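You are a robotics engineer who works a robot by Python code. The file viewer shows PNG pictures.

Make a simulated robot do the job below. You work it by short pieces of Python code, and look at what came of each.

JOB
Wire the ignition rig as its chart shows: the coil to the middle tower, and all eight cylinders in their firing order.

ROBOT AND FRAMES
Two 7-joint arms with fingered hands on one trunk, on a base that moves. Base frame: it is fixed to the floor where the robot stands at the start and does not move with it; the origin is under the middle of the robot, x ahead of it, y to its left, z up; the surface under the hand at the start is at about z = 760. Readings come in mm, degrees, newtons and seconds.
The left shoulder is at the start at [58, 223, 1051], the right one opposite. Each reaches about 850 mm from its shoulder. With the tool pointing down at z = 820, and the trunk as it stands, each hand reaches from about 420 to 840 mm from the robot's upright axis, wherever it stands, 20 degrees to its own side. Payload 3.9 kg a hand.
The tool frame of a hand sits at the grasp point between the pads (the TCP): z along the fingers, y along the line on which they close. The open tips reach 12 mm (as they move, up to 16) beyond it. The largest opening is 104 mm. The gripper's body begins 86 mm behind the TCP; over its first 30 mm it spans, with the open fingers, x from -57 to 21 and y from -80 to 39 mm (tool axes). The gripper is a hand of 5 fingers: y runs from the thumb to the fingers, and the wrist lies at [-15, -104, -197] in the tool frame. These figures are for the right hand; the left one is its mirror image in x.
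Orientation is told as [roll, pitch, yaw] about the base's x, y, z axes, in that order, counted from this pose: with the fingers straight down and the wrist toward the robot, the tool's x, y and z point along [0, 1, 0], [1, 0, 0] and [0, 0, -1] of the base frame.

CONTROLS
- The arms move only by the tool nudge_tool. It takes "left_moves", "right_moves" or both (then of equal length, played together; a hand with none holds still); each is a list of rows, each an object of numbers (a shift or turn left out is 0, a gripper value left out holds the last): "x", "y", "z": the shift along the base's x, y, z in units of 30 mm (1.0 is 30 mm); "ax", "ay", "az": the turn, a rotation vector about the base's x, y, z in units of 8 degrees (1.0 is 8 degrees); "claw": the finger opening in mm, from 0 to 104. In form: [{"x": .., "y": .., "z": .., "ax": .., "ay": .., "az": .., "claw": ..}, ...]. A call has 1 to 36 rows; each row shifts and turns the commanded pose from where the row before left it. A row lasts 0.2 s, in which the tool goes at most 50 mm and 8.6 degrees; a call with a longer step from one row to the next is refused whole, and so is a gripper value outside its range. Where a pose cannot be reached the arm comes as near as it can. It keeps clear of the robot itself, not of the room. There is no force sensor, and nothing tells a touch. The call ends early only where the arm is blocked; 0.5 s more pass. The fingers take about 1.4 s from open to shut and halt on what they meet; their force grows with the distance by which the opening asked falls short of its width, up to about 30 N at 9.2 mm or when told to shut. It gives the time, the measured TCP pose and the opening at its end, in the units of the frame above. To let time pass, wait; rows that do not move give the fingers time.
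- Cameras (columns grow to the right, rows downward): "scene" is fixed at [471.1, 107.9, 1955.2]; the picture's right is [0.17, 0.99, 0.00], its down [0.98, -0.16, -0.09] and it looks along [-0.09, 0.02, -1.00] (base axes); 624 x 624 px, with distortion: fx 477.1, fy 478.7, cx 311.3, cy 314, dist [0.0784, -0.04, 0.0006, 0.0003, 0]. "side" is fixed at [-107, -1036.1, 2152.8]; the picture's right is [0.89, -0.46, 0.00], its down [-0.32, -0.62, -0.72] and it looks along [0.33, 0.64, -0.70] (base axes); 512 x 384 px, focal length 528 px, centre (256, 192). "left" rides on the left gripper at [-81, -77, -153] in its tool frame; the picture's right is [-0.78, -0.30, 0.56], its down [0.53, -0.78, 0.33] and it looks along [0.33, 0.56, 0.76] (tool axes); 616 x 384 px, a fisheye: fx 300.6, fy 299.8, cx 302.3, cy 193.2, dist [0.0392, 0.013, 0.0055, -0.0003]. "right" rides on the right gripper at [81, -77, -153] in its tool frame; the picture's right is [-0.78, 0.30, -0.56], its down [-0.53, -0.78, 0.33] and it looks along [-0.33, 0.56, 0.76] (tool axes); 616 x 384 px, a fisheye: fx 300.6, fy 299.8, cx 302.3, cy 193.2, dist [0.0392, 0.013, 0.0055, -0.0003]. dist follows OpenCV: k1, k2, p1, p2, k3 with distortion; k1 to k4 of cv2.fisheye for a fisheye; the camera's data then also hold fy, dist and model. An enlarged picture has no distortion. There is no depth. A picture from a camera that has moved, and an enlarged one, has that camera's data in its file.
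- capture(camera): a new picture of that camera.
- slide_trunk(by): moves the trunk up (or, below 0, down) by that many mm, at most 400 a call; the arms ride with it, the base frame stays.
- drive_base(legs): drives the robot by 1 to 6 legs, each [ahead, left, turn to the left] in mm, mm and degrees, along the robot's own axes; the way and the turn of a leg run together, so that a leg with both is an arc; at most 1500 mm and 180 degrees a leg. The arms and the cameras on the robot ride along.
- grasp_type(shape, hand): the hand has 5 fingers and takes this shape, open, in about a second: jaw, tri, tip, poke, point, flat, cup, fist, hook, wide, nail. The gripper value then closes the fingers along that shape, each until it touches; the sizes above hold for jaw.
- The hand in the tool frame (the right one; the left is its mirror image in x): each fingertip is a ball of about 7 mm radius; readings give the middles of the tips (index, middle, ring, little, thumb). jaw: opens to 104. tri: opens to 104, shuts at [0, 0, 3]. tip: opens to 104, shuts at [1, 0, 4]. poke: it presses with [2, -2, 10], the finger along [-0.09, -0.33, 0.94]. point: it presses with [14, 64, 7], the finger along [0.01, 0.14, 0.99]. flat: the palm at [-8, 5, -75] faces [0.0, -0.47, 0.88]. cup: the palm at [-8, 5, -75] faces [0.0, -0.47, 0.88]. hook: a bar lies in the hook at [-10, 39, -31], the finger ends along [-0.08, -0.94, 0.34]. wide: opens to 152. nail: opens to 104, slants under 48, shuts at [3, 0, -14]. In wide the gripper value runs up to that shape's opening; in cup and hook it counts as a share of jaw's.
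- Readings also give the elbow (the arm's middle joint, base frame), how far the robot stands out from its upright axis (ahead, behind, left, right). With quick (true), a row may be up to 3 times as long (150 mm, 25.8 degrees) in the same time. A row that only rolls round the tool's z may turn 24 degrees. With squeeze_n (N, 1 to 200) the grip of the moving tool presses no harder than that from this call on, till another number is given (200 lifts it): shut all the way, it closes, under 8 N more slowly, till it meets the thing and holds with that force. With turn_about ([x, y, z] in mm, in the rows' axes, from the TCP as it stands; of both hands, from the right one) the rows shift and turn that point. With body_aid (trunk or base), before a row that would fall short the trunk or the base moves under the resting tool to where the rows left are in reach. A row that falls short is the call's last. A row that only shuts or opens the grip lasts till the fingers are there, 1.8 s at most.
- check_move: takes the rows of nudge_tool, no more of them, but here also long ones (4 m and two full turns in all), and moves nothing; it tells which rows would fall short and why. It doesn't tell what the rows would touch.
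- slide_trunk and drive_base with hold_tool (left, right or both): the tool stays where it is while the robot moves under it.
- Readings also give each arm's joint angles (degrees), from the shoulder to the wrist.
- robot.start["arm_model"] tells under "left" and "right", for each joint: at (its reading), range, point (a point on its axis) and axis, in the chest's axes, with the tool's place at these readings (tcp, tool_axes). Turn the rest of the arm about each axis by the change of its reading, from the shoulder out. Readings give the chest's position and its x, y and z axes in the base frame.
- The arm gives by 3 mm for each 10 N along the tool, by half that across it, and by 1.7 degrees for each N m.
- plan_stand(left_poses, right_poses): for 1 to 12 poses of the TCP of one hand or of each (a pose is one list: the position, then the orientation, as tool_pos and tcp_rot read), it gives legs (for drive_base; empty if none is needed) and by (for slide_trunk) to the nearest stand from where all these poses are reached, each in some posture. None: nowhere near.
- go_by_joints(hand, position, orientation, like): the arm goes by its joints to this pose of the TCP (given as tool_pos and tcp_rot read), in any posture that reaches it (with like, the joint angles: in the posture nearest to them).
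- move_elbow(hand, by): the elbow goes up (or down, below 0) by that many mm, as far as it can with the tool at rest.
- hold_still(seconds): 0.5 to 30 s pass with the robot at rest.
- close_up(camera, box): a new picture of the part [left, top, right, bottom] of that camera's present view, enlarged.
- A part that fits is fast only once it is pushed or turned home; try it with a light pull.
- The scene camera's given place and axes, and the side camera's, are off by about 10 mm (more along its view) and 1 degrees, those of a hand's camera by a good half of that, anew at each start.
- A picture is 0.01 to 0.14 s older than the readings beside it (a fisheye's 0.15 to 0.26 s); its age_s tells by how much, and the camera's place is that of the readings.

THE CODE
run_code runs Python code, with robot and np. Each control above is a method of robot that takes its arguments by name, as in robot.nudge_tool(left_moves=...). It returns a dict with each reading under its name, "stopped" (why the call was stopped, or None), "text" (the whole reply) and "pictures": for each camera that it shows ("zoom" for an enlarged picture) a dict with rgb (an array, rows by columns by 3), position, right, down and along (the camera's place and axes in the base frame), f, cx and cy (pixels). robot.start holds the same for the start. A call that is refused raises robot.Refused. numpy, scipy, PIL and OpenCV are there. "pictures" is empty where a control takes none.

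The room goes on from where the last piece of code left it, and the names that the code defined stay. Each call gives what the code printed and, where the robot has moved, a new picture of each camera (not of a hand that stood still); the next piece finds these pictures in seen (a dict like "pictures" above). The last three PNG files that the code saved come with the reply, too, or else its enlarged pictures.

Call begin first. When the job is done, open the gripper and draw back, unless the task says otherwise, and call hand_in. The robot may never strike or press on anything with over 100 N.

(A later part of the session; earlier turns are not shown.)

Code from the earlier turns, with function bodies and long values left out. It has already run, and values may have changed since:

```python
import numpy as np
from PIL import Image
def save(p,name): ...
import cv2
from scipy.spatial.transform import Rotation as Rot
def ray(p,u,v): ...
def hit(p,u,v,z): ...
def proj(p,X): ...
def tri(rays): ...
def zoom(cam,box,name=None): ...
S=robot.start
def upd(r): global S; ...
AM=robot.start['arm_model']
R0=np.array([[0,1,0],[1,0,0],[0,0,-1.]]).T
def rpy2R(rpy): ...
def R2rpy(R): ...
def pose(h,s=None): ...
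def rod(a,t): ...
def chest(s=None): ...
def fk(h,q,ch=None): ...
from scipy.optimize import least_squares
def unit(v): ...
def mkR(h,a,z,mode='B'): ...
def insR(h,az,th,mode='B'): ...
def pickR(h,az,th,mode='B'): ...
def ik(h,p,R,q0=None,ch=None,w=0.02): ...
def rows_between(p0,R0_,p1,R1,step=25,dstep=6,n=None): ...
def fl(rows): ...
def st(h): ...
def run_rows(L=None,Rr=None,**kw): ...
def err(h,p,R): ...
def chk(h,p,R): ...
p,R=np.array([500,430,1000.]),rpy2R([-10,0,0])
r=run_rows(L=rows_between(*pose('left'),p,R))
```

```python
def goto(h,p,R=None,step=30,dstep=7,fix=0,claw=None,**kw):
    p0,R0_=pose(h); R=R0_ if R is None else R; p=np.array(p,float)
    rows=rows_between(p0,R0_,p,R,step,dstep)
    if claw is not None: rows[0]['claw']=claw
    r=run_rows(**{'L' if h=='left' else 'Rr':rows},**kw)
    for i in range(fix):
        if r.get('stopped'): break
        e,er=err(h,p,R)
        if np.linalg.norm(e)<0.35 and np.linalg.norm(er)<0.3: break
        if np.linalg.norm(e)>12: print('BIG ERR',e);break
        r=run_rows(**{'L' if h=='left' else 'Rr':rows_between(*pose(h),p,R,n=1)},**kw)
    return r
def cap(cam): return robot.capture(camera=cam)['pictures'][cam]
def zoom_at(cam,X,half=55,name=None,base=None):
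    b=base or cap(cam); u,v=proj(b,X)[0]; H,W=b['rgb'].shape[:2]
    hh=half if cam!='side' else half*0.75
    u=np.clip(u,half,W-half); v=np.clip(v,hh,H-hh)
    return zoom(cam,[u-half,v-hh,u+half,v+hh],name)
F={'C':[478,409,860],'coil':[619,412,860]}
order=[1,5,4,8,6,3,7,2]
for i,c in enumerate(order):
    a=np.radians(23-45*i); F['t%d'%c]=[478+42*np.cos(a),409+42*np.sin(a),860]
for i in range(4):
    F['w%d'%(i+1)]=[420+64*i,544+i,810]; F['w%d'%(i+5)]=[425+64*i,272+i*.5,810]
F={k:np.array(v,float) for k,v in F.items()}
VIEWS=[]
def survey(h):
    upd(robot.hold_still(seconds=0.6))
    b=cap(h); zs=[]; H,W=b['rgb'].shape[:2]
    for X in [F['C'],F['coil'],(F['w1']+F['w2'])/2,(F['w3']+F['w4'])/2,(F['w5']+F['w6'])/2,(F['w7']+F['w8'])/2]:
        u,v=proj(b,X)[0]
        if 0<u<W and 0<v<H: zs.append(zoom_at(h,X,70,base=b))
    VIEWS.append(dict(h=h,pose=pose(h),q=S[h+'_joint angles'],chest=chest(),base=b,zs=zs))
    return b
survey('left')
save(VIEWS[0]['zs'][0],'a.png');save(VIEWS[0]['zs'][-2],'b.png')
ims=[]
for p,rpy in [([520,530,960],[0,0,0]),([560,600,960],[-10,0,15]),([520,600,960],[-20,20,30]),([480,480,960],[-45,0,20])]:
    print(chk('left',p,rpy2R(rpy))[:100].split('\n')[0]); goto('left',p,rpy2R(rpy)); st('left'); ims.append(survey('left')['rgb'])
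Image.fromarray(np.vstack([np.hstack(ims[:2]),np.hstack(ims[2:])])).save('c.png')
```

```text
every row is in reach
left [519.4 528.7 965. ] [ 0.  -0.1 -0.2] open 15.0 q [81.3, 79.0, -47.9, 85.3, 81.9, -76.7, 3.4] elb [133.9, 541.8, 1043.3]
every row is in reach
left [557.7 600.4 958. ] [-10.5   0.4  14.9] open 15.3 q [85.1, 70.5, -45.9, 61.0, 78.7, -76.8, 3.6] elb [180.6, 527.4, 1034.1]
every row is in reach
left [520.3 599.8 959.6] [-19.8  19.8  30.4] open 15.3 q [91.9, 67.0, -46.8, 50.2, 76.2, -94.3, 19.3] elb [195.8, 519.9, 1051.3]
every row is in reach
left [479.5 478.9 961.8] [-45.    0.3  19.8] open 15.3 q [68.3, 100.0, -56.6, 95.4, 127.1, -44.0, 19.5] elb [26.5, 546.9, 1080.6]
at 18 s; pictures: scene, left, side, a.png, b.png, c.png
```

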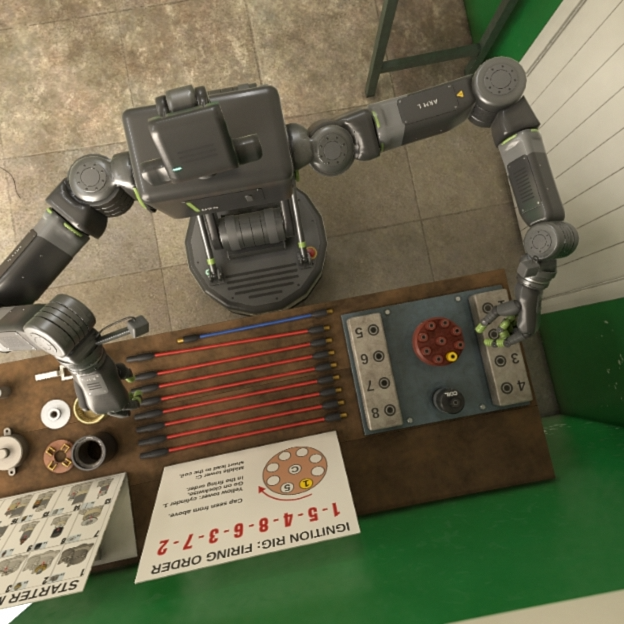

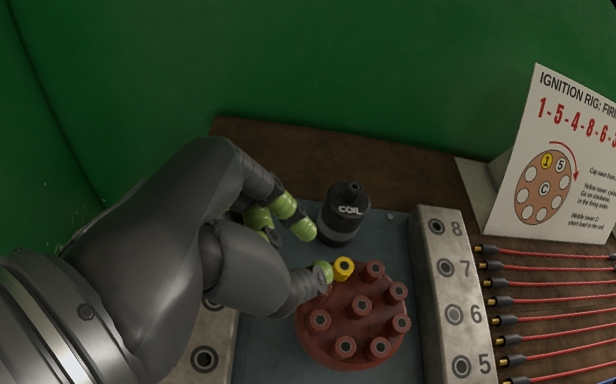

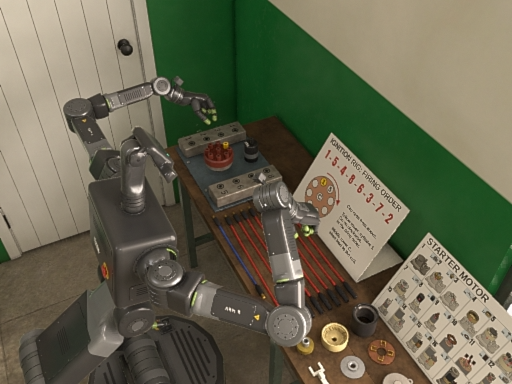

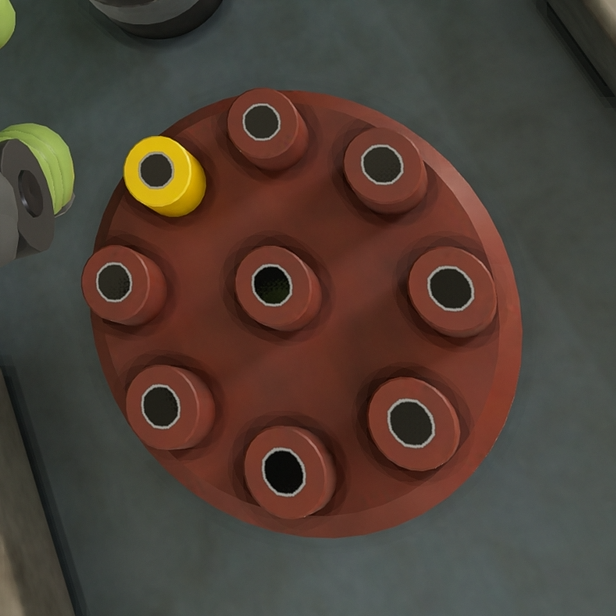

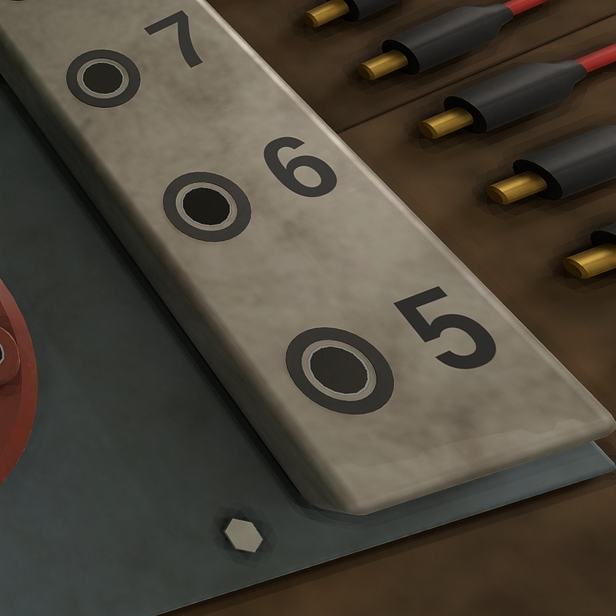

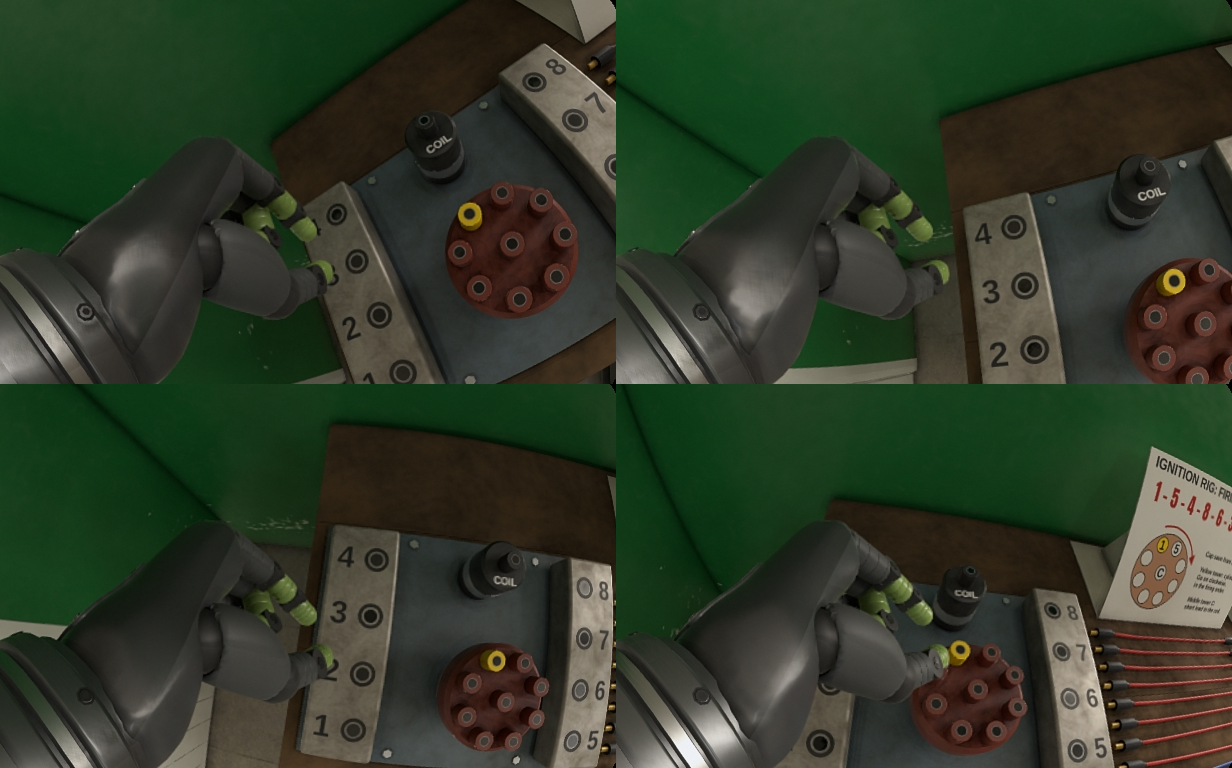

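```python
from scipy import ndimage as ndi
def rect(p,X,half=20,res=0.2,ex=(0,-1,0),ey=(-1,0,0)):
    n=int(round(half/res)); g=np.arange(-n,n+1)*res; U,V=np.meshgrid(g,g)
    P=np.array(X,float)+U[...,None]*np.array(ex)+V[...,None]*np.array(ey)
    uv=proj(p,P.reshape(-1,3)).reshape(2*n+1,2*n+1,2).astype(np.float32)
    return cv2.remap(np.asarray(p['rgb']),uv[...,0],uv[...,1],cv2.INTER_CUBIC),P
def inview(p,X,m=25):
    u,v=proj(p,X)[0];H,W=p['rgb'].shape[:2]; return min(u,v,W-u,H-v)-m
def best(view,X):
    c=[(inview(z,X),i) for i,z in enumerate(view['zs'])]; m,i=max(c)
    return view['zs'][i] if m>0 else None
rows=[]
for v in VIEWS:
    row=[]
    for k in ['C','t1','t8','coil','w2','w4','w5','w8']:
        z=best(v,F[k]); row.append(rect(z,F[k],20,0.3)[0] if z else np.zeros((135,135,3),np.uint8))
    rows.append(np.hstack(row))
Image.fromarray(np.vstack(rows)).save('a.png')
```

```text
at 18 s; pictures: a.png
```

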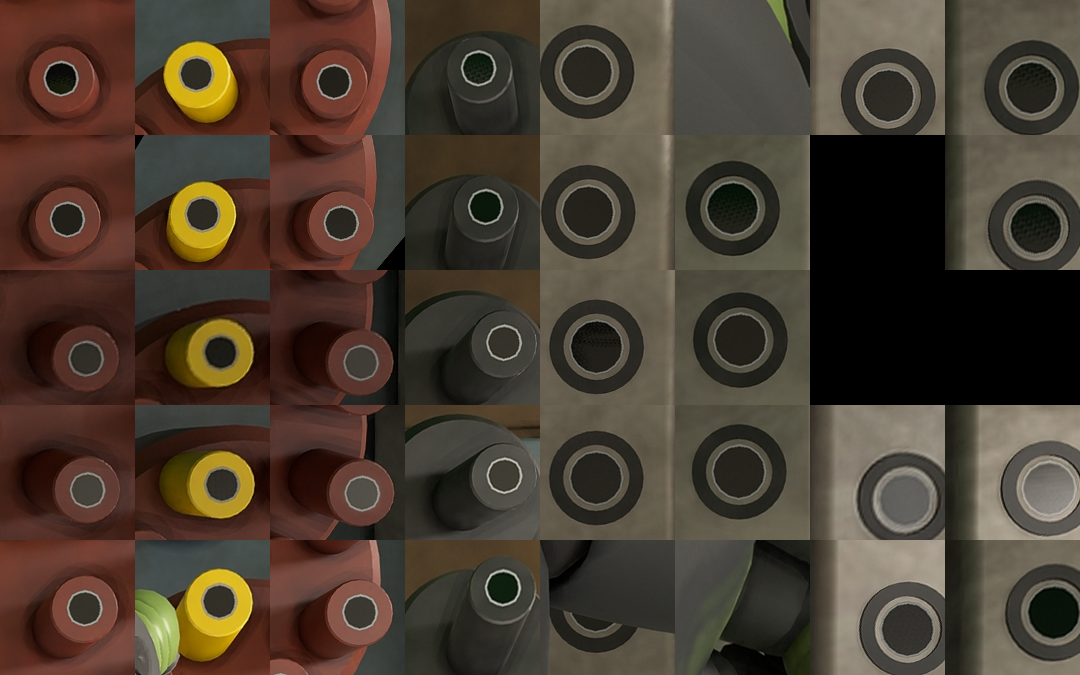

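```python
def ringfit(p,X,kind,search=14,res=0.2):
    rr=4.35 if kind=='t' else 13.9
    img,P=rect(p,X,search+rr+3,res); g=np.log(img.astype(np.float32).mean(2)+20)
    g=ndi.gaussian_filter(g,1.0); gy,gx=np.gradient(g)
    n=int((rr+1.5)/res); yy,xx=np.mgrid[-n:n+1,-n:n+1]; r=np.hypot(xx,yy)*res+1e-9
    w=np.exp(-((r-rr)/0.3)**2)
    if kind=='t': w=w-0.5*np.exp(-((r-5.2)/0.3)**2)
    else: w=w-np.exp(-((r-9)/0.3)**2)+0.5*np.exp(-((r-7.3)/0.3)**2)
    s=cv2.matchTemplate(gx.astype(np.float32),(w*xx*res/r).astype(np.float32),cv2.TM_CCORR)+cv2.matchTemplate(gy.astype(np.float32),(w*yy*res/r).astype(np.float32),cv2.TM_CCORR)
    j,i=np.unravel_index(np.argmax(s),s.shape); c=np.array([i+n,j+n],float)
    for it in range(2):
        an=np.linspace(0,2*np.pi,60,endpoint=False); rs=np.arange(rr-0.8,rr+0.8,0.04)/res
        pr=ndi.map_coordinates(g,[c[1]+np.outer(np.sin(an),rs),c[0]+np.outer(np.cos(an),rs)],order=3)
        d=np.gradient(pr,axis=1); k=d.argmax(1); rad=rs[k]; ok=(k>0)&(k<len(rs)-1)&(d.max(1)>0.004)
        if ok.sum()<30: return None
        A=np.stack([np.ones(60),np.cos(an),np.sin(an)],1)
        for _ in range(3):
            co=np.linalg.lstsq(A[ok],rad[ok],rcond=None)[0]; e=rad-A@co; ok=ok&(abs(e)<max(1.0,2.5*e[ok].std()))
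        c=c+co[1:]
    Pc=np.array([ndi.map_coordinates(P[...,a],[[c[1]],[c[0]]],order=1)[0] for a in range(3)])
    return dict(P=Pc,r=co[0]*res,n=int(ok.sum()),sd=e[ok].std()*res,uv=proj(p,Pc)[0])
def observe(v,search=14):
    v['obs']={}
    for k in F:
        z=best(v,F[k])
        if z is None: continue
        o=ringfit(z,F[k],'w' if k[0]=='w' else 't',search)
        if o and o['n']>=50 and o['sd']<0.2: o['ray']=ray(z,*o['uv'])[1]; v['obs'][k]=o
for v in VIEWS:
    observe(v); print({k:(np.round(o['P'][:2]-F[k][:2],1).tolist(),round(o['r'],2)) for k,o in v['obs'].items()})
    p,R=v['pose']; b=v['base']; print((b['position']-p)@R, np.round(np.array([b['right'],b['down'],b['along']])@R,4).tolist())
```

```text
{'C': ([-3.4, 1.9], np.float64(4.54)), 'coil': ([-0.3, -1.8], np.float64(4.52)), 't1': ([-2.0, 1.8], np.float64(4.57)), 't5': ([-2.4, 0.9], np.float64(4.58)), 't4': ([-3.4, 0.5], np.float64(4.59)), 't8': ([-4.3, 1.0], np.float64(4.58)), 't6': ([-4.7, 2.0], np.float64(4.58)), 't3': ([-4.3, 2.9], np.float64(4.54)), 't7': ([-3.3, 3.3], np.float64(4.56)), 't2': ([-2.3, 2.8], np.float64(4.57)), 'w5': ([-8.4, -3.2], np.float64(14.15)), 'w2': ([-1.3, 6.2], np.float64(14.12)), 'w6': ([-7.7, -4.1], np.float64(14.16)), 'w7': ([-7.0, -4.9], np.float64(14.2)), 'w8': ([-6.2, -5.7], np.float64(14.21))}
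[ -81.3  -77.6 -152.8] [[-0.7755, -0.2963, 0.5576], [0.5353, -0.7768, 0.3315], [0.3349, 0.5556, 0.7611]]
{'C': ([-5.1, 0.0], np.float64(4.61)), 'coil': ([-1.3, -3.9], np.float64(4.54)), 't1': ([-3.5, -0.0], np.float64(4.6)), 't5': ([-4.0, -1.2], np.float64(4.62)), 't4': ([-5.1, -1.6], np.float64(4.62)), 't8': ([-6.3, -1.1], np.float64(4.62)), 't6': ([-6.7, 0.1], np.float64(4.63)), 't3': ([-6.2, 1.2], np.float64(4.62)), 't7': ([-5.0, 1.6], np.float64(4.6)), 't2': ([-4.0, 1.1], np.float64(4.6)), 'w1': ([-3.5, 7.2], np.float64(14.11)), 'w2': ([-2.9, 5.8], np.float64(14.09)), 'w6': ([-9.5, -5.1], np.float64(14.28)), 'w3': ([-2.4, 4.4], np.float64(14.12)), 'w7': ([-8.6, -6.0], np.float64(14.28)), 'w4': ([-1.8, 2.9], np.float64(14.14)), 'w8': ([-7.6, -7.0], np.float64(14.28))}
[ -80.7  -78.1 -151.7] [[-0.7763, -0.2964, 0.5563], [0.5351, -0.7763, 0.3333], [0.333, 0.5565, 0.7612]]
{'C': ([-6.3, -5.6], np.float64(4.6)), 'coil': ([-1.6, -9.5], np.float64(4.65)), 't1': ([-4.5, -5.5], np.float64(4.54)), 't5': ([-5.0, -6.9], np.float64(4.55)), 't4': ([-6.2, -7.5], np.float64(4.61)), 't8': ([-7.6, -7.1], np.float64(4.64)), 't6': ([-8.2, -5.7], np.float64(4.64)), 't3': ([-7.7, -4.3], np.float64(4.62)), 't7': ([-6.4, -3.7], np.float64(4.6)), 't2': ([-5.1, -4.2], np.float64(4.56)), 'w1': ([-3.7, 4.6], np.float64(14.09)), 'w2': ([-2.8, 3.3], np.float64(14.15)), 'w3': ([-1.8, 1.9], np.float64(14.17)), 'w4': ([-0.8, 0.6], np.float64(14.21))}
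[ -82.5  -77.3 -154.1] [[-0.7763, -0.2956, 0.5568], [0.5344, -0.7771, 0.3324], [0.3344, 0.5555, 0.7613]]
{'C': ([-5.3, -6.0], np.float64(4.65)), 'coil': ([-1.0, -9.6], np.float64(4.64)), 't1': ([-3.7, -5.9], np.float64(4.62)), 't5': ([-4.0, -7.2], np.float64(4.64)), 't4': ([-5.1, -7.8], np.float64(4.66)), 't8': ([-6.3, -7.4], np.float64(4.66)), 't6': ([-6.9, -6.2], np.float64(4.65)), 't3': ([-6.5, -4.9], np.float64(4.64)), 't7': ([-5.4, -4.3], np.float64(4.63)), 't2': ([-4.3, -4.7], np.float64(4.63)), 'w1': ([-2.4, 4.5], np.float64(14.15)), 'w5': ([-8.2, -8.3], np.float64(14.26)), 'w2': ([-1.7, 3.4], np.float64(14.11)), 'w6': ([-7.2, -9.1], np.float64(14.26)), 'w3': ([-0.8, 2.1], np.float64(14.14)), 'w4': ([0.2, 1.0], np.float64(14.2))}
[ -80.9  -77.6 -152.5] [[-0.7761, -0.2942, 0.5577], [0.5335, -0.7779, 0.3322], [0.3361, 0.5554, 0.7606]]
{'C': ([-0.2, -5.2], np.float64(4.67)), 'coil': ([5.9, -9.1], np.float64(4.58)), 't1': ([1.8, -5.0], np.float64(4.65)), 't5': ([1.5, -6.6], np.float64(4.67)), 't4': ([0.1, -7.3], np.float64(4.67)), 't8': ([-1.5, -6.8], np.float64(4.68)), 't6': ([-2.2, -5.3], np.float64(4.65)), 't3': ([-1.8, -3.9], np.float64(4.65)), 't7': ([-0.5, -3.2], np.float64(4.66)), 'w1': ([-0.5, 4.7], np.float64(14.19)), 'w5': ([-6.6, -9.0], np.float64(14.39))}
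[ -80.3  -77.2 -152.6] [[-0.7769, -0.2971, 0.5553], [0.5346, -0.7771, 0.3323], [0.3327, 0.5551, 0.7624]]
at 18 s; pictures: none, as the robot has not moved
```

```python
def camR(p):
    M=np.stack([p['right'],p['down'],p['along']],1); U,_,Vt=np.linalg.svd(M); return U@Vt
NOM={'left':(np.array([-81,-77.5,-152.7]),np.array([[-0.7762,-0.296,0.5567],[0.5346,-0.777,0.3323],[0.3342,0.5556,0.7613]]).T)}
def ba(views,src='cam',freef=False):
    keys=list(F); hs=sorted({v['h'] for v in views})
    def un(x): return x[:3*len(keys)].reshape(-1,3),{h:x[3*len(keys)+7*i:3*len(keys)+7*i+7] for i,h in enumerate(hs)}
    def res(x,ret=False):
        X,c=un(x); out=[];per=[]
        for v in views:
            Rc=camR(v['base']); pc=np.array(v['base']['position']); cc=c[v['h']]
            Ru,pu=Rc,pc
            if src=='tcp': p,R=v['pose']; pu=p+R@NOM[v['h']][0]; Ru=R@NOM[v['h']][1]
            Rt=Ru@Rot.from_rotvec(np.radians(cc[3:6])).as_matrix(); pt=pu+Ru@cc[:3]; e=[]
            for k,o in v['obs'].items():
                dc=Rc.T@o['ray']; dc=unit(dc*np.array([1+cc[6]/100,1+cc[6]/100,1])); d=Rt@dc; w=X[keys.index(k)]-pt; e.append(w-(w@d)*d)
            out+=list(np.ravel(e)); per.append(np.array(e))
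        for h in hs: out+=list(c[h][:3]/50)+list(c[h][3:6]/5)+[c[h][6]*(0.1 if freef else 100)]
        out+=list(((X-np.array([F[k] for k in keys]))/300).ravel())
        return per if ret else np.array(out)
    s=least_squares(res,np.r_[np.ravel([F[k] for k in keys]),np.zeros(7*len(hs))])
    X,c=un(s.x); per=res(s.x,True)
    print(src,'rms',np.sqrt(np.mean(np.vstack(per)**2)*3).round(3),{h:np.round(c[h],2).tolist() for h in c}); print([np.round(e.mean(0),2).tolist() for e in per])
    return dict(zip(keys,X)),c
X1,c1=ba(VIEWS,'cam'); X2,c2=ba(VIEWS,'tcp'); X3,c3=ba(VIEWS,'cam',True)
for k in F: print(k,X1[k],X2[k],X3[k])
```

```text
cam rms 0.634 {'left': [-3.33, -3.19, 0.54, -0.74, -0.06, 0.47, 0.0]}
[[-0.52, -0.02, -0.09], [0.3, -0.38, 0.13], [0.1, 0.64, -0.25], [-0.16, -0.4, 0.18], [0.34, 0.38, -0.02]]
tcp rms 0.447 {'left': [-3.06, -5.29, 1.06, -0.77, -0.18, 0.09, 0.0]}
[[-0.09, -0.18, -0.02], [-0.18, 0.05, -0.07], [0.47, 0.03, -0.0], [-0.31, -0.22, 0.1], [0.25, 0.42, -0.15]]
cam rms 0.464 {'left': [-7.37, -1.83, 7.91, 0.02, 0.44, -0.04, 3.49]}
[[-0.28, 0.0, -0.04], [0.08, -0.21, 0.08], [0.1, 0.39, -0.07], [-0.05, -0.25, 0.04], [0.21, 0.2, -0.05]]
C [472.5 413.7 873.6] [475.5 412.3 871.4] [475.2 413.5 871.6]
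coil [611.2 412.7 872. ] [615.2 412.4 870.7] [615.6 411.6 872.2]
t1 [511.1 429.3 873.1] [514.3 428.4 871.2] [514.1 429.1 871.7]
t5 [510.8 397.5 873.2] [514.3 396.2 871.3] [514.  396.8 871.8]
t4 [488.1 375.2 873.5] [491.5 373.5 871.5] [491.2 374.2 871.7]
t8 [456.2 375.5 873.9] [459.4 373.5 871.7] [459.1 374.7 871.6]
t6 [433.9 398.1 874.1] [436.7 396.2 871.7] [436.6 397.9 871.5]
t3 [434.1 429.9 874.1] [436.7 428.3 871.5] [436.7 430.1 871.5]
t7 [456.8 452.3 873.8] [459.5 451.1 871.4] [459.4 452.6 871.5]
t2 [488.8 452.2 873.5] [491.7 451.2 871.2] [491.5 452.2 871.8]
w1 [417.5 552.9 819.9] [419.1 552.4 816.5] [419.6 553.1 817.9]
w5 [415.5 275.8 819.8] [418.9 272.7 817.7] [418.2 272.4 817.7]
w2 [480.8 552.6 819.2] [483.1 552.4 816.4] [483.  552.7 816.8]
w6 [479.1 276.2 819.9] [483.2 273.4 818. ] [482.4 271.8 817.7]
w3 [544.2 552.3 817.4] [547.  552.2 816. ] [547.4 552.1 814.3]
w7 [543.  274.6 815.9] [546.7 273.6 817.5] [546.3 270.5 816.9]
w4 [607.8 551.9 816.7] [610.7 552.2 815.8] [612.8 551.6 813.1]
w8 [606.8 274.1 814.9] [610.3 273.6 816.8] [609.9 270.  818.4]
at 18 s; pictures: none, as the robot has not moved
```

```python
F={k:v.copy() for k,v in X2.items()}
ims=[]
for p,rpy in [([440,420,950],[-30,-15,-20]),([560,330,930],[10,15,20]),([450,560,1020],[-20,0,0])]:
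    print(chk('left',p,rpy2R(rpy))[:100].split('\n')[0]); goto('left',p,rpy2R(rpy)); st('left'); b=survey('left')
for p,rpy in [([500,60,1000],[10,0,0]),([500,230,980],[25,0,0]),([520,250,950],[35,10,-25]),([540,170,930],[45,0,15])]:
    t=chk('right',p,rpy2R(rpy)); print(t[:200].split('\n')[0])
    if not t.startswith('every'): continue
    goto('right',p,rpy2R(rpy)); st('right'); ims.append(survey('right')['rgb'])
while len(ims)<4: ims.append(ims[-1]*0)
Image.fromarray(np.vstack([np.hstack(ims[:2]),np.hstack(ims[2:])])).save('c.png')
```

```text
every row is in reach
left [441.1 420.4 949.9] [-30.  -15.2 -20.3] open 15.3 q [74.9, 97.0, -62.6, 95.4, 143.6, -57.0, -29.6] elb [41.7, 548.1, 1064.0]
every row is in reach
left [559.8 325.7 929.4] [10.1 15.2 20.2] open 15.3 q [93.9, 48.3, -64.5, 89.6, 61.7, -105.7, 47.5] elb [288.1, 452.1, 1040.7]
every row is in reach
left [ 446.4  562.  1022.8] [-20.1  -0.3   0. ] open 15.3 q [86.4, 86.6, -45.5, 73.6, 104.9, -86.0, -3.3] elb [92.5, 549.4, 1057.7]
every row is in reach
right [ 500.8   60.2 1001.3] [ 9.8  0.  -0.1] open 14.7 q [109.0, 13.8, -74.6, 100.9, -114.4, 94.4, -93.0] elb [374.8, -283.0, 1108.9]
every row is in reach
right [499.6 231.1 978.9] [25.2 -0.2  0. ] open 14.7 q [110.4, -5.6, -83.5, 83.7, -118.7, 75.3, -78.0] elb [378.8, -171.8, 1113.3]
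every row is in reach
right [520.5 247.7 949. ] [ 35.   10.1 -24.8] open 14.7 q [109.0, -11.3, -88.1, 77.1, -120.3, 78.2, -48.2] elb [370.2, -139.6, 1105.2]
every row is in reach
right [539.8 170.1 930.2] [45.2  0.  14.6] open 14.7 q [99.8, 15.5, -89.1, 90.7, -113.0, 38.6, -92.4] elb [381.1, -286.8, 1056.4]
at 37 s; pictures: scene, right, left, side, c.png
```

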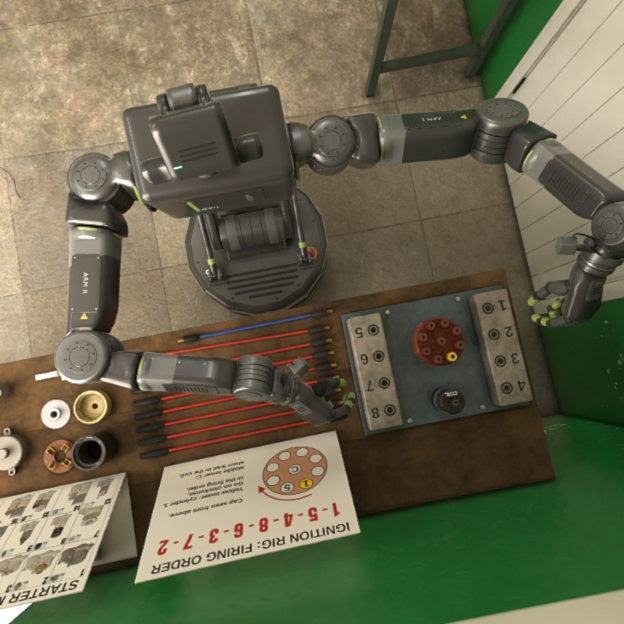

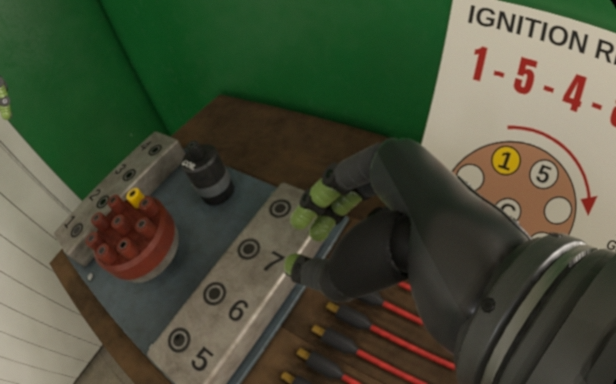

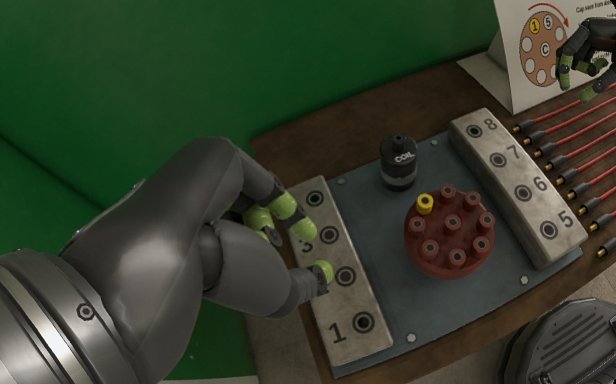

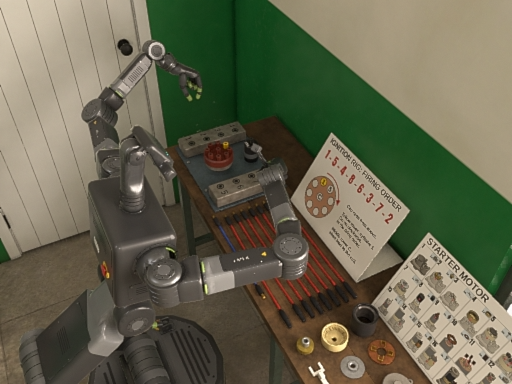

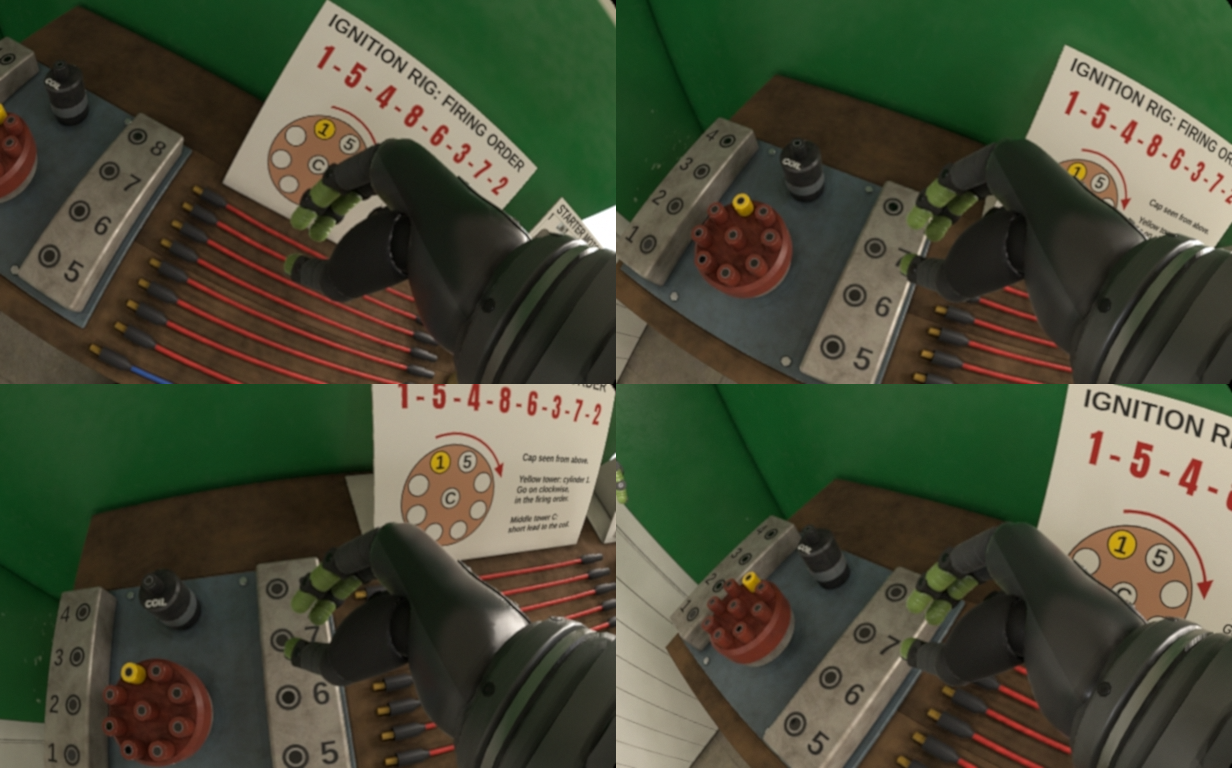

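```python
Mx=np.diag([-1,1,1.])
NOM['right']=(Mx@NOM['left'][0],Mx@NOM['left'][1]@Mx)
print(NOM['right'][1].T.round(2).tolist())
for v in VIEWS[5:]:
    observe(v); print(v['h'],{k:(np.round(o['P'][:2]-F[k][:2],1).tolist(),float(round(o['r'],2))) for k,o in v['obs'].items()})
X2,c2=ba(VIEWS,'tcp'); X3,c3=ba(VIEWS,'tcp',True); X1,c1=ba(VIEWS,'cam')
for k in F: print(k,X1[k],X2[k],X3[k])
```

```text
[[-0.78, 0.3, -0.56], [-0.53, -0.78, 0.33], [-0.33, 0.56, 0.76]]
left {'t4': ([-5.0, -1.8], 4.42), 't8': ([-4.9, -1.5], 4.43), 't6': ([-4.6, -1.5], 4.43), 't3': ([-4.5, -1.8], 4.43), 'w5': ([-4.5, -1.2], 14.0), 'w2': ([-3.8, -3.5], 13.91), 'w6': ([-5.5, -2.0], 14.0), 'w7': ([-5.1, -2.9], 14.04), 'w8': ([-4.4, -3.8], 14.08)}
left {'C': ([0.2, -8.0], 4.33), 't4': ([-0.3, -7.0], 4.35), 't8': ([0.6, -7.0], 4.34), 't6': ([1.3, -7.6], 4.34), 't3': ([1.4, -8.5], 4.32), 't7': ([0.8, -9.2], 4.31), 't2': ([-0.2, -9.1], 4.32), 'w1': ([2.4, -11.5], 13.74), 'w5': ([1.4, -5.0], 13.73), 'w6': ([-0.2, -5.9], 13.68), 'w7': ([-1.2, -6.2], 13.68), 'w8': ([-1.9, -6.3], 13.74)}
left {'C': ([-4.6, -4.0], 4.42), 'coil': ([-4.2, -5.2], 4.32), 't1': ([-4.6, -4.3], 4.41), 't5': ([-4.7, -4.3], 4.41), 't4': ([-4.7, -4.0], 4.42), 't8': ([-4.7, -3.7], 4.43), 't6': ([-4.5, -3.6], 4.42), 't3': ([-4.3, -3.8], 4.41), 't7': ([-4.4, -4.1], 4.42), 't2': ([-4.5, -4.4], 4.42), 'w1': ([-3.1, -5.0], 13.83), 'w5': ([-4.2, -3.5], 13.99), 'w2': ([-3.4, -5.2], 13.86), 'w6': ([-4.9, -4.4], 13.98), 'w3': ([-3.4, -5.4], 13.92), 'w7': ([-4.6, -5.3], 14.02), 'w4': ([-3.4, -5.7], 13.95), 'w8': ([-4.0, -6.3], 14.07)}
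right {'t1': ([9.5, -12.2], 4.06), 't5': ([9.1, -11.3], 4.0), 't4': ([9.6, -10.5], 4.03), 'w5': ([11.5, -6.2], 13.42), 'w6': ([8.9, -7.8], 13.38), 'w7': ([7.4, -8.5], 13.43), 'w4': ([9.9, -14.3], 13.58), 'w8': ([6.1, -8.9], 13.43)}
right {'C': ([8.3, -5.0], 4.09), 'coil': ([3.4, -6.5], 3.88), 't1': ([7.0, -5.9], 4.08), 't5': ([6.6, -4.9], 4.05), 't4': ([7.2, -3.9], 4.06), 't8': ([8.5, -3.5], 4.09), 't6': ([9.6, -4.0], 4.13), 't3': ([9.9, -5.1], 3.99), 't7': ([9.5, -6.1], 3.97), 't2': ([8.1, -6.6], 4.07), 'w1': ([12.3, -7.4], 13.55), 'w5': ([9.4, 0.7], 13.36), 'w2': ([10.3, -8.1], 13.47), 'w6': ([6.6, -0.7], 13.33), 'w3': ([8.5, -8.5], 13.46), 'w7': ([4.8, -1.6], 13.39), 'w4': ([6.8, -9.2], 13.42), 'w8': ([3.1, -2.3], 13.4)}
right {'C': ([7.9, -7.9], 4.11), 'coil': ([1.9, -9.3], 4.04), 't1': ([-15.2, 13.1], 4.1), 't5': ([6.0, -7.6], 4.06), 't4': ([6.8, -6.4], 4.08), 't8': ([8.3, -6.1], 4.12), 't6': ([9.6, -6.8], 4.14), 't3': ([9.8, -8.2], 4.02), 't7': ([9.0, -9.4], 4.04), 't2': ([7.5, -9.8], 4.1), 'w1': ([11.9, -11.0], 13.46), 'w5': ([9.4, -1.0], 13.29), 'w2': ([9.5, -11.7], 13.38), 'w6': ([6.2, -2.4], 13.24), 'w3': ([7.3, -12.1], 13.38), 'w4': ([5.3, -12.8], 13.38), 'w8': ([1.8, -3.9], 13.32)}
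right {'C': ([10.2, -10.4], 3.92), 'coil': ([2.6, -12.8], 3.8), 't1': ([-13.0, 10.3], 3.85), 't5': ([7.9, -10.3], 3.91), 't4': ([8.9, -8.9], 3.92), 't8': ([10.8, -8.5], 3.84), 't6': ([12.2, -9.1], 3.97), 't3': ([12.5, -10.6], 3.95), 't7': ([11.5, -12.1], 3.9), 't2': ([9.7, -12.6], 3.84), 'w1': ([14.3, -12.3], 13.4), 'w5': ([11.6, -1.5], 13.31), 'w7': ([5.4, -4.3], 13.27), 'w8': ([2.7, -4.8], 13.26)}
tcp rms 2.524 {'left': [-4.13, 1.74, -1.17, 0.36, -0.46, -0.41, 0.0], 'right': [0.41, 2.79, -13.46, 0.63, -0.46, -0.81, -0.0]}
[[-0.95, -0.12, -0.2], [-0.3, 0.26, -0.24], [0.53, -0.08, 0.05], [-0.72, -0.34, 0.2], [0.56, 0.62, -0.11], [-0.17, 0.05, -0.16], [0.52, 0.14, -0.08], [0.74, -0.2, 0.27], [-0.29, 0.38, 0.42], [-0.57, -0.43, -0.4], [0.45, -0.03, -0.05], [0.35, 0.29, 0.21]]
tcp rms 2.52 {'left': [-4.26, 1.76, -0.64, 0.38, -0.47, -0.41, 0.26], 'right': [0.92, 2.54, -16.19, 0.59, -0.59, -0.8, -1.15]}
[[-0.95, -0.09, -0.21], [-0.34, 0.26, -0.25], [0.49, -0.15, 0.09], [-0.66, -0.35, 0.21], [0.62, 0.61, -0.1], [-0.19, 0.06, -0.17], [0.54, 0.14, -0.1], [0.76, -0.12, 0.24], [-0.18, 0.31, 0.35], [-0.59, -0.41, -0.37], [0.43, -0.08, -0.09], [0.28, 0.34, 0.29]]
cam rms 2.52 {'left': [-2.15, -0.27, 0.25, -0.09, -0.65, -0.09, 0.0], 'right': [1.81, 3.44, -11.94, 0.44, -0.78, -0.56, 0.0]}
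[[-0.74, -0.68, -0.18], [0.15, -0.4, 0.07], [-0.12, 0.81, -0.3], [0.04, -0.89, 0.39], [0.37, 0.7, -0.2], [-0.33, -0.04, -0.27], [0.4, 0.62, 0.26], [0.35, 0.36, -0.03], [-0.11, -0.02, 0.17], [-0.56, -0.28, -0.28], [0.15, -0.15, -0.16], [0.42, 0.45, 0.54]]
C [474.9 413.4 869.4] [474.8 414.  870.5] [474.9 414.1 870.5]
coil [614.9 413.6 869.8] [615.3 414.2 871.5] [615.4 414.2 871.4]
t1 [506.7 431.7 880. ] [506.7 432.3 880.8] [506.8 432.5 881. ]
t5 [513.6 397.5 869.9] [513.8 398.  871. ] [513.8 398.1 871. ]
t4 [491.  374.7 869.6] [491.1 375.2 870.9] [491.1 375.4 871. ]
t8 [458.9 374.5 869.2] [458.9 375.  870.4] [458.9 375.2 870.5]
t6 [436.1 397.3 869.2] [436.  397.8 870.2] [436.1 398.  870.3]
t3 [436.  429.5 869.4] [435.9 430.  870.2] [435.9 430.2 870.3]
t7 [458.7 452.2 869.7] [458.6 452.8 870.5] [458.6 453.  870.6]
t2 [490.9 452.4 869.7] [490.9 453.  870.7] [491.  453.2 870.8]
w1 [418.7 553.4 815.4] [418.8 553.8 815.4] [418.8 554.  815.5]
w5 [419.5 273.6 814. ] [420.1 273.5 815.5] [420.1 273.7 815.6]
w2 [482.6 553.6 816.5] [482.8 554.  816. ] [482.9 554.2 816.1]
w6 [483.3 274.1 814.4] [483.9 273.9 816.6] [484.  274.1 816.8]
w3 [546.2 553.5 816.9] [546.6 554.2 817. ] [546.8 554.3 816.8]
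w7 [547.2 274.  814.6] [547.7 273.9 817.2] [547.7 273.9 817.4]
w4 [609.6 553.5 817.9] [610.3 554.3 818. ] [610.5 554.4 817.8]
w8 [611.2 274.1 814.9] [611.7 274.1 817.8] [611.6 274.1 818. ]
at 37 s; pictures: none, as the robot has not moved
```

```python
for v in VIEWS:
    if v['h']=='right' and 't1' in v['obs']: del v['obs']['t1']
def rig(g):
    cx,cy,yaw,zt,zw,zc,phi,rad,x0,sp,wy,cdx=g; out={'C':[0,0,zt],'coil':[cdx,0,zc]}
    for i,c in enumerate(order):
        a=np.radians(phi-45*i); out['t%d'%c]=[rad*np.cos(a),rad*np.sin(a),zt]
    for i in range(4):
        out['w%d'%(i+1)]=[x0+sp*i,wy,zw]; out['w%d'%(i+5)]=[x0+sp*i,-wy,zw]
    Rz=Rot.from_euler('z',yaw,degrees=True).as_matrix()
    return {k:Rz@np.array(v)+[cx,cy,0] for k,v in out.items()}
G0=np.array([475,413,0,871,817,871,22.5,42,-56,64,140,140.])
def ba2(views,sp=0.5,sr=0.08):
    hs=['left','right']; n=len(views)
    pre=[(camR(v['base']).T@np.array([o['ray'] for o in v['obs'].values()]).T).T for v in views]
    def res(x,ret=False):
        X=rig(x[:12]); c={h:x[12+6*i:18+6*i] for i,h in enumerate(hs)}; d_=x[24:].reshape(n,6); out=[];per=[]
        for v,dv,dc in zip(views,d_,pre):
            p,R=v['pose']; p=p+dv[:3]; R=Rot.from_rotvec(np.radians(dv[3:])).as_matrix()@R; cc=c[v['h']]
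            Ru=R@NOM[v['h']][1]; pt=p+R@NOM[v['h']][0]+Ru@cc[:3]; Rt=Ru@Rot.from_rotvec(np.radians(cc[3:6])).as_matrix()
            d=dc@Rt.T; w=np.array([X[k] for k in v['obs']])-pt; e=w-(w*d).sum(1)[:,None]*d
            out+=list(e.ravel()/0.12); per.append(e)
        out+=list((d_[:,:3]/sp).ravel())+list((d_[:,3:]/sr).ravel())
        for h in hs: out+=list(c[h][:3]/10)+list(c[h][3:6]/1)
        return per if ret else np.array(out)
    s=least_squares(res,np.r_[G0,np.zeros(12+6*n)],loss='soft_l1'); x=s.x
    print('rms',[float(np.sqrt((e**2).sum(1).mean()).round(2)) for e in res(x,True)]); print(np.round(x[:12],2).tolist()); print(np.round(x[12:24],2).tolist())
    for v,d in zip(views,x[24:].reshape(n,6)): print(v['h'],np.round(d,2).tolist(), np.round(v['base']['position']-v['pose'][0]-v['pose'][1]@NOM[v['h']][0],1))
    return x
xx=ba2(VIEWS)
```

```text
rms [0.05, 0.03, 0.04, 0.05, 0.04, 0.03, 0.04, 0.04, 0.04, 0.05, 0.04, 0.06]
[475.16, 413.52, 0.17, 870.42, 815.37, 870.39, 22.5, 42.0, -55.96, 63.99, 139.97, 139.96]
[-3.47, -2.05, 0.53, -0.31, -0.41, -0.19, -0.68, 1.59, -13.33, 0.26, -0.24, -0.83]
left [-0.69, -0.35, -0.03, -0.02, 0.01, -0.0] [-0.1 -0.2  0.2]
left [-0.5, -0.05, -1.06, 0.0, 0.01, 0.04] [-0.6  0.3 -1. ]
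left [0.22, 0.25, 0.36, -0.01, -0.03, 0.03] [ 0.5 -1.1  1.6]
left [-0.38, -0.16, 0.22, 0.03, -0.01, 0.03] [-0.1 -0.  -0.1]
left [0.57, 0.58, -0.9, 0.0, -0.01, 0.01] [ 0.1  0.5 -0.6]
left [-0.08, 0.4, -0.26, 0.02, 0.04, -0.05] [0.2 0.9 0.6]
left [0.2, -0.03, -0.06, 0.0, 0.01, -0.06] [-0.1 -1.2 -1.3]
left [1.6, -0.44, 0.93, 0.01, 0.0, -0.01] [ 1.2 -1.3  0.9]
right [-0.08, -0.19, 0.17, 0.03, -0.04, 0.01] [-0.5 -0.2 -0.3]
right [0.16, -0.6, -0.69, 0.03, 0.01, 0.01] [ 0.9 -0.6 -0.9]
right [-0.08, 0.05, 0.08, -0.02, 0.09, -0.1] [ 0.5 -0.7 -0.5]
right [-0.09, 0.95, 0.87, -0.02, -0.04, 0.11] [ 0.5  0.5 -1.6]
at 37 s; pictures: none, as the robot has not moved
```

```python
F=rig(xx[:12]); CAL={}
for i,h in enumerate(['left','right']):
    cc=xx[12+6*i:18+6*i]; U,_,Vt=np.linalg.svd(NOM[h][1]); Rn=U@Vt
    CAL[h]=(NOM[h][0]+Rn@cc[:3],Rn@Rot.from_rotvec(np.radians(cc[3:])).as_matrix())
def setcam(p,pos,Rc):
    q=dict(p); q['position']=np.array(pos); q['right'],q['down'],q['along']=Rc.T; return q
def fixcam(p,h,P=None):
    pp,R=P or pose(h); return setcam(p,pp+R@CAL[h][0],R@CAL[h][1])
# fixed cameras by PnP on the rig, plus prior
def snap(cam,X,half=55,name=None,P=None):
    b=cap(cam); b=fixcam(b,cam,P) if cam in CAL else setcam(b,*FIX[cam])
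    z=zoom_at(cam,X,half,name,base=b); return setcam(z,b['position'],camR(b))
FIX={c:(robot.start['pictures'][c]['position'],camR(robot.start['pictures'][c])) for c in ['scene','side']}
goto('right',[480,-60,950],rpy2R([10,0,0])); goto('left',[500,250,900],rpy2R([-10,0,0])); upd(robot.hold_still(seconds=0.5))
z1=snap('left',[440,150,768],80,'a.png'); z2=snap('right',[440,150,768],80,'b.png')
im,P=rect(z1,[440,150,768.5],60,0.15); Image.fromarray(im).save('c.png')
```

```text
at 43 s; pictures: scene, right, left, side, a.png, b.png, c.png
```

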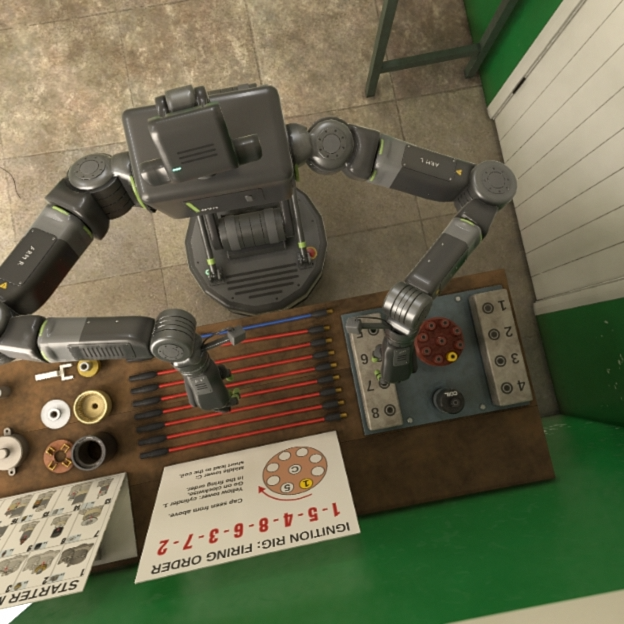

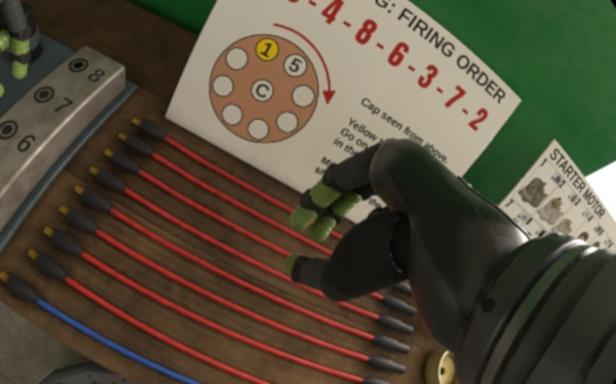

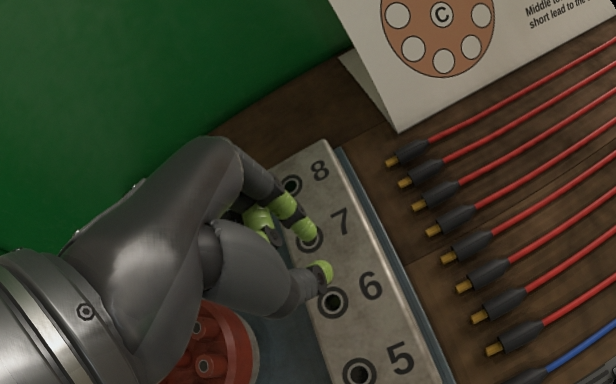

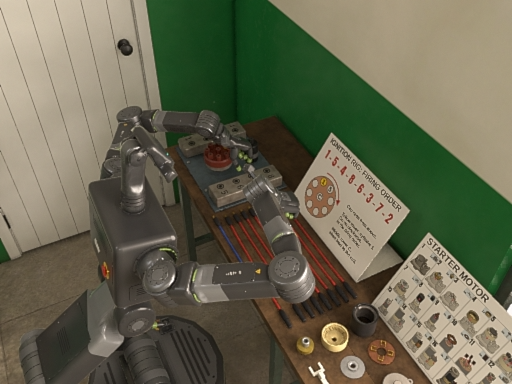

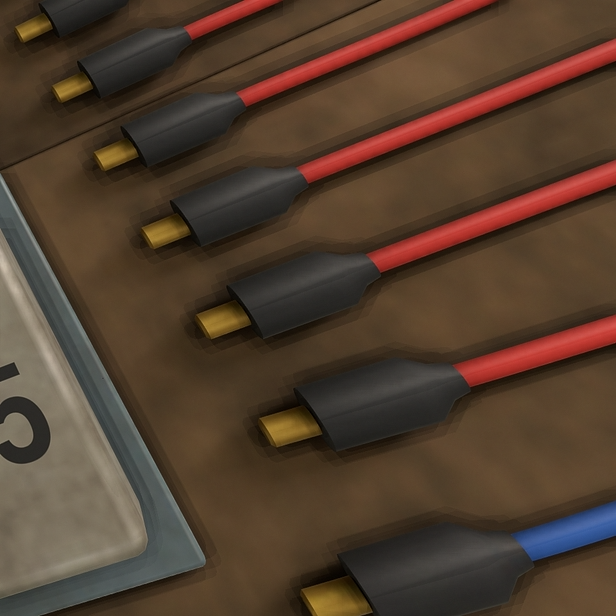

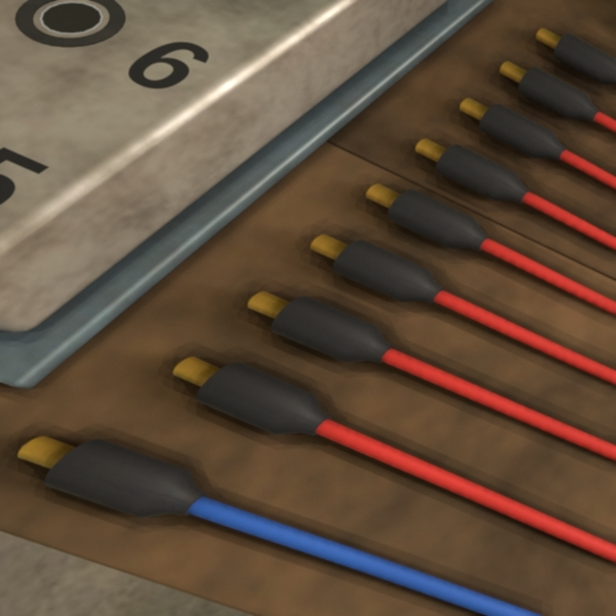

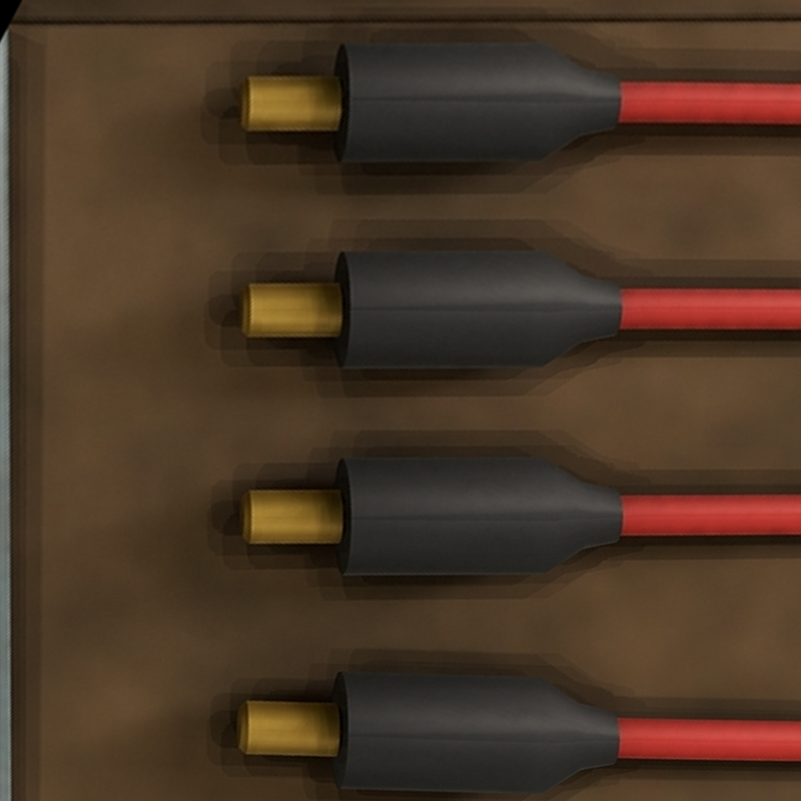

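```python
im2,P=rect(z2,[440,150,768.5],60,0.15)
r=upd(robot.slide_trunk(by=100)); print(r['text'])
goto('right',[480,-380,950],rpy2R([0,0,0])); goto('left',[450,260,930],rpy2R([0,0,0])); upd(robot.hold_still(seconds=0.5))
z3=snap('right',[420,-290,768],80); z4=snap('left',[400,150,768],80)
im3,P=rect(z3,[420,-290,768.5],60,0.15)
Image.fromarray(im2).save('a.png');Image.fromarray(im3).save('b.png');Image.fromarray(rect(z4,[400,150,768.5],60,0.15)[0]).save('c.png')
print(z1['position'],z2['position'],z3['position'],z4['position'])
```

```text
time: 44.6
left_tool_pos: [501.7, 250.8, 995.5]
left_tcp_rot: [-10.3, 0.3, -0.3]
left_opening: 15.3
left_shape: tip
left_fingertips: [[-0.1, 14.9, 3.9], [9.2, -4.0, -47.3], [25.9, -6.7, -56.0], [37.2, -8.7, -62.0], [-0.2, -16.4, 3.4]]
left_joint angles: [60.4, 56.9, -42.6, 113.1, 60.8, -81.4, 47.3]
left_elbow: [194.1, 491.2, 1068.7]
right_tool_pos: [481.5, -61.9, 1047.8]
right_tcp_rot: [9.7, 0.5, 0.2]
right_opening: 14.7
right_shape: tri
right_fingertips: [[8.1, 15.5, 3.4], [-9.0, 15.2, 3.9], [-25.4, -7.0, -55.0], [-36.1, -7.9, -61.7], [0.0, -15.8, 2.7]]
right_joint angles: [100.3, 36.1, -82.8, 113.7, -114.0, 82.0, -98.3]
right_elbow: [294.9, -399.4, 1196.1]
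trunk travel left (down, up): [-275.0, 116.0]
robot x, y, heading: [-1.9, -2.5, 0.2]
stands out: [545.0, 381.0, 571.0, 465.0]
chest position: [-12.1, 1.0, 1159.3]
chest axes: [[0.9986, 0.0, -0.0527], [0.0, 1.0, -0.0008], [0.0527, 0.0008, 0.9986]]
[ 427.8  205.  1060.4] [ 395.6   -6.1 1125. ] [ 392.2 -297.8 1112.9] [ 375.1  180.7 1087. ]
at 50 s; pictures: scene, right, left, side, a.png, b.png, c.png
```

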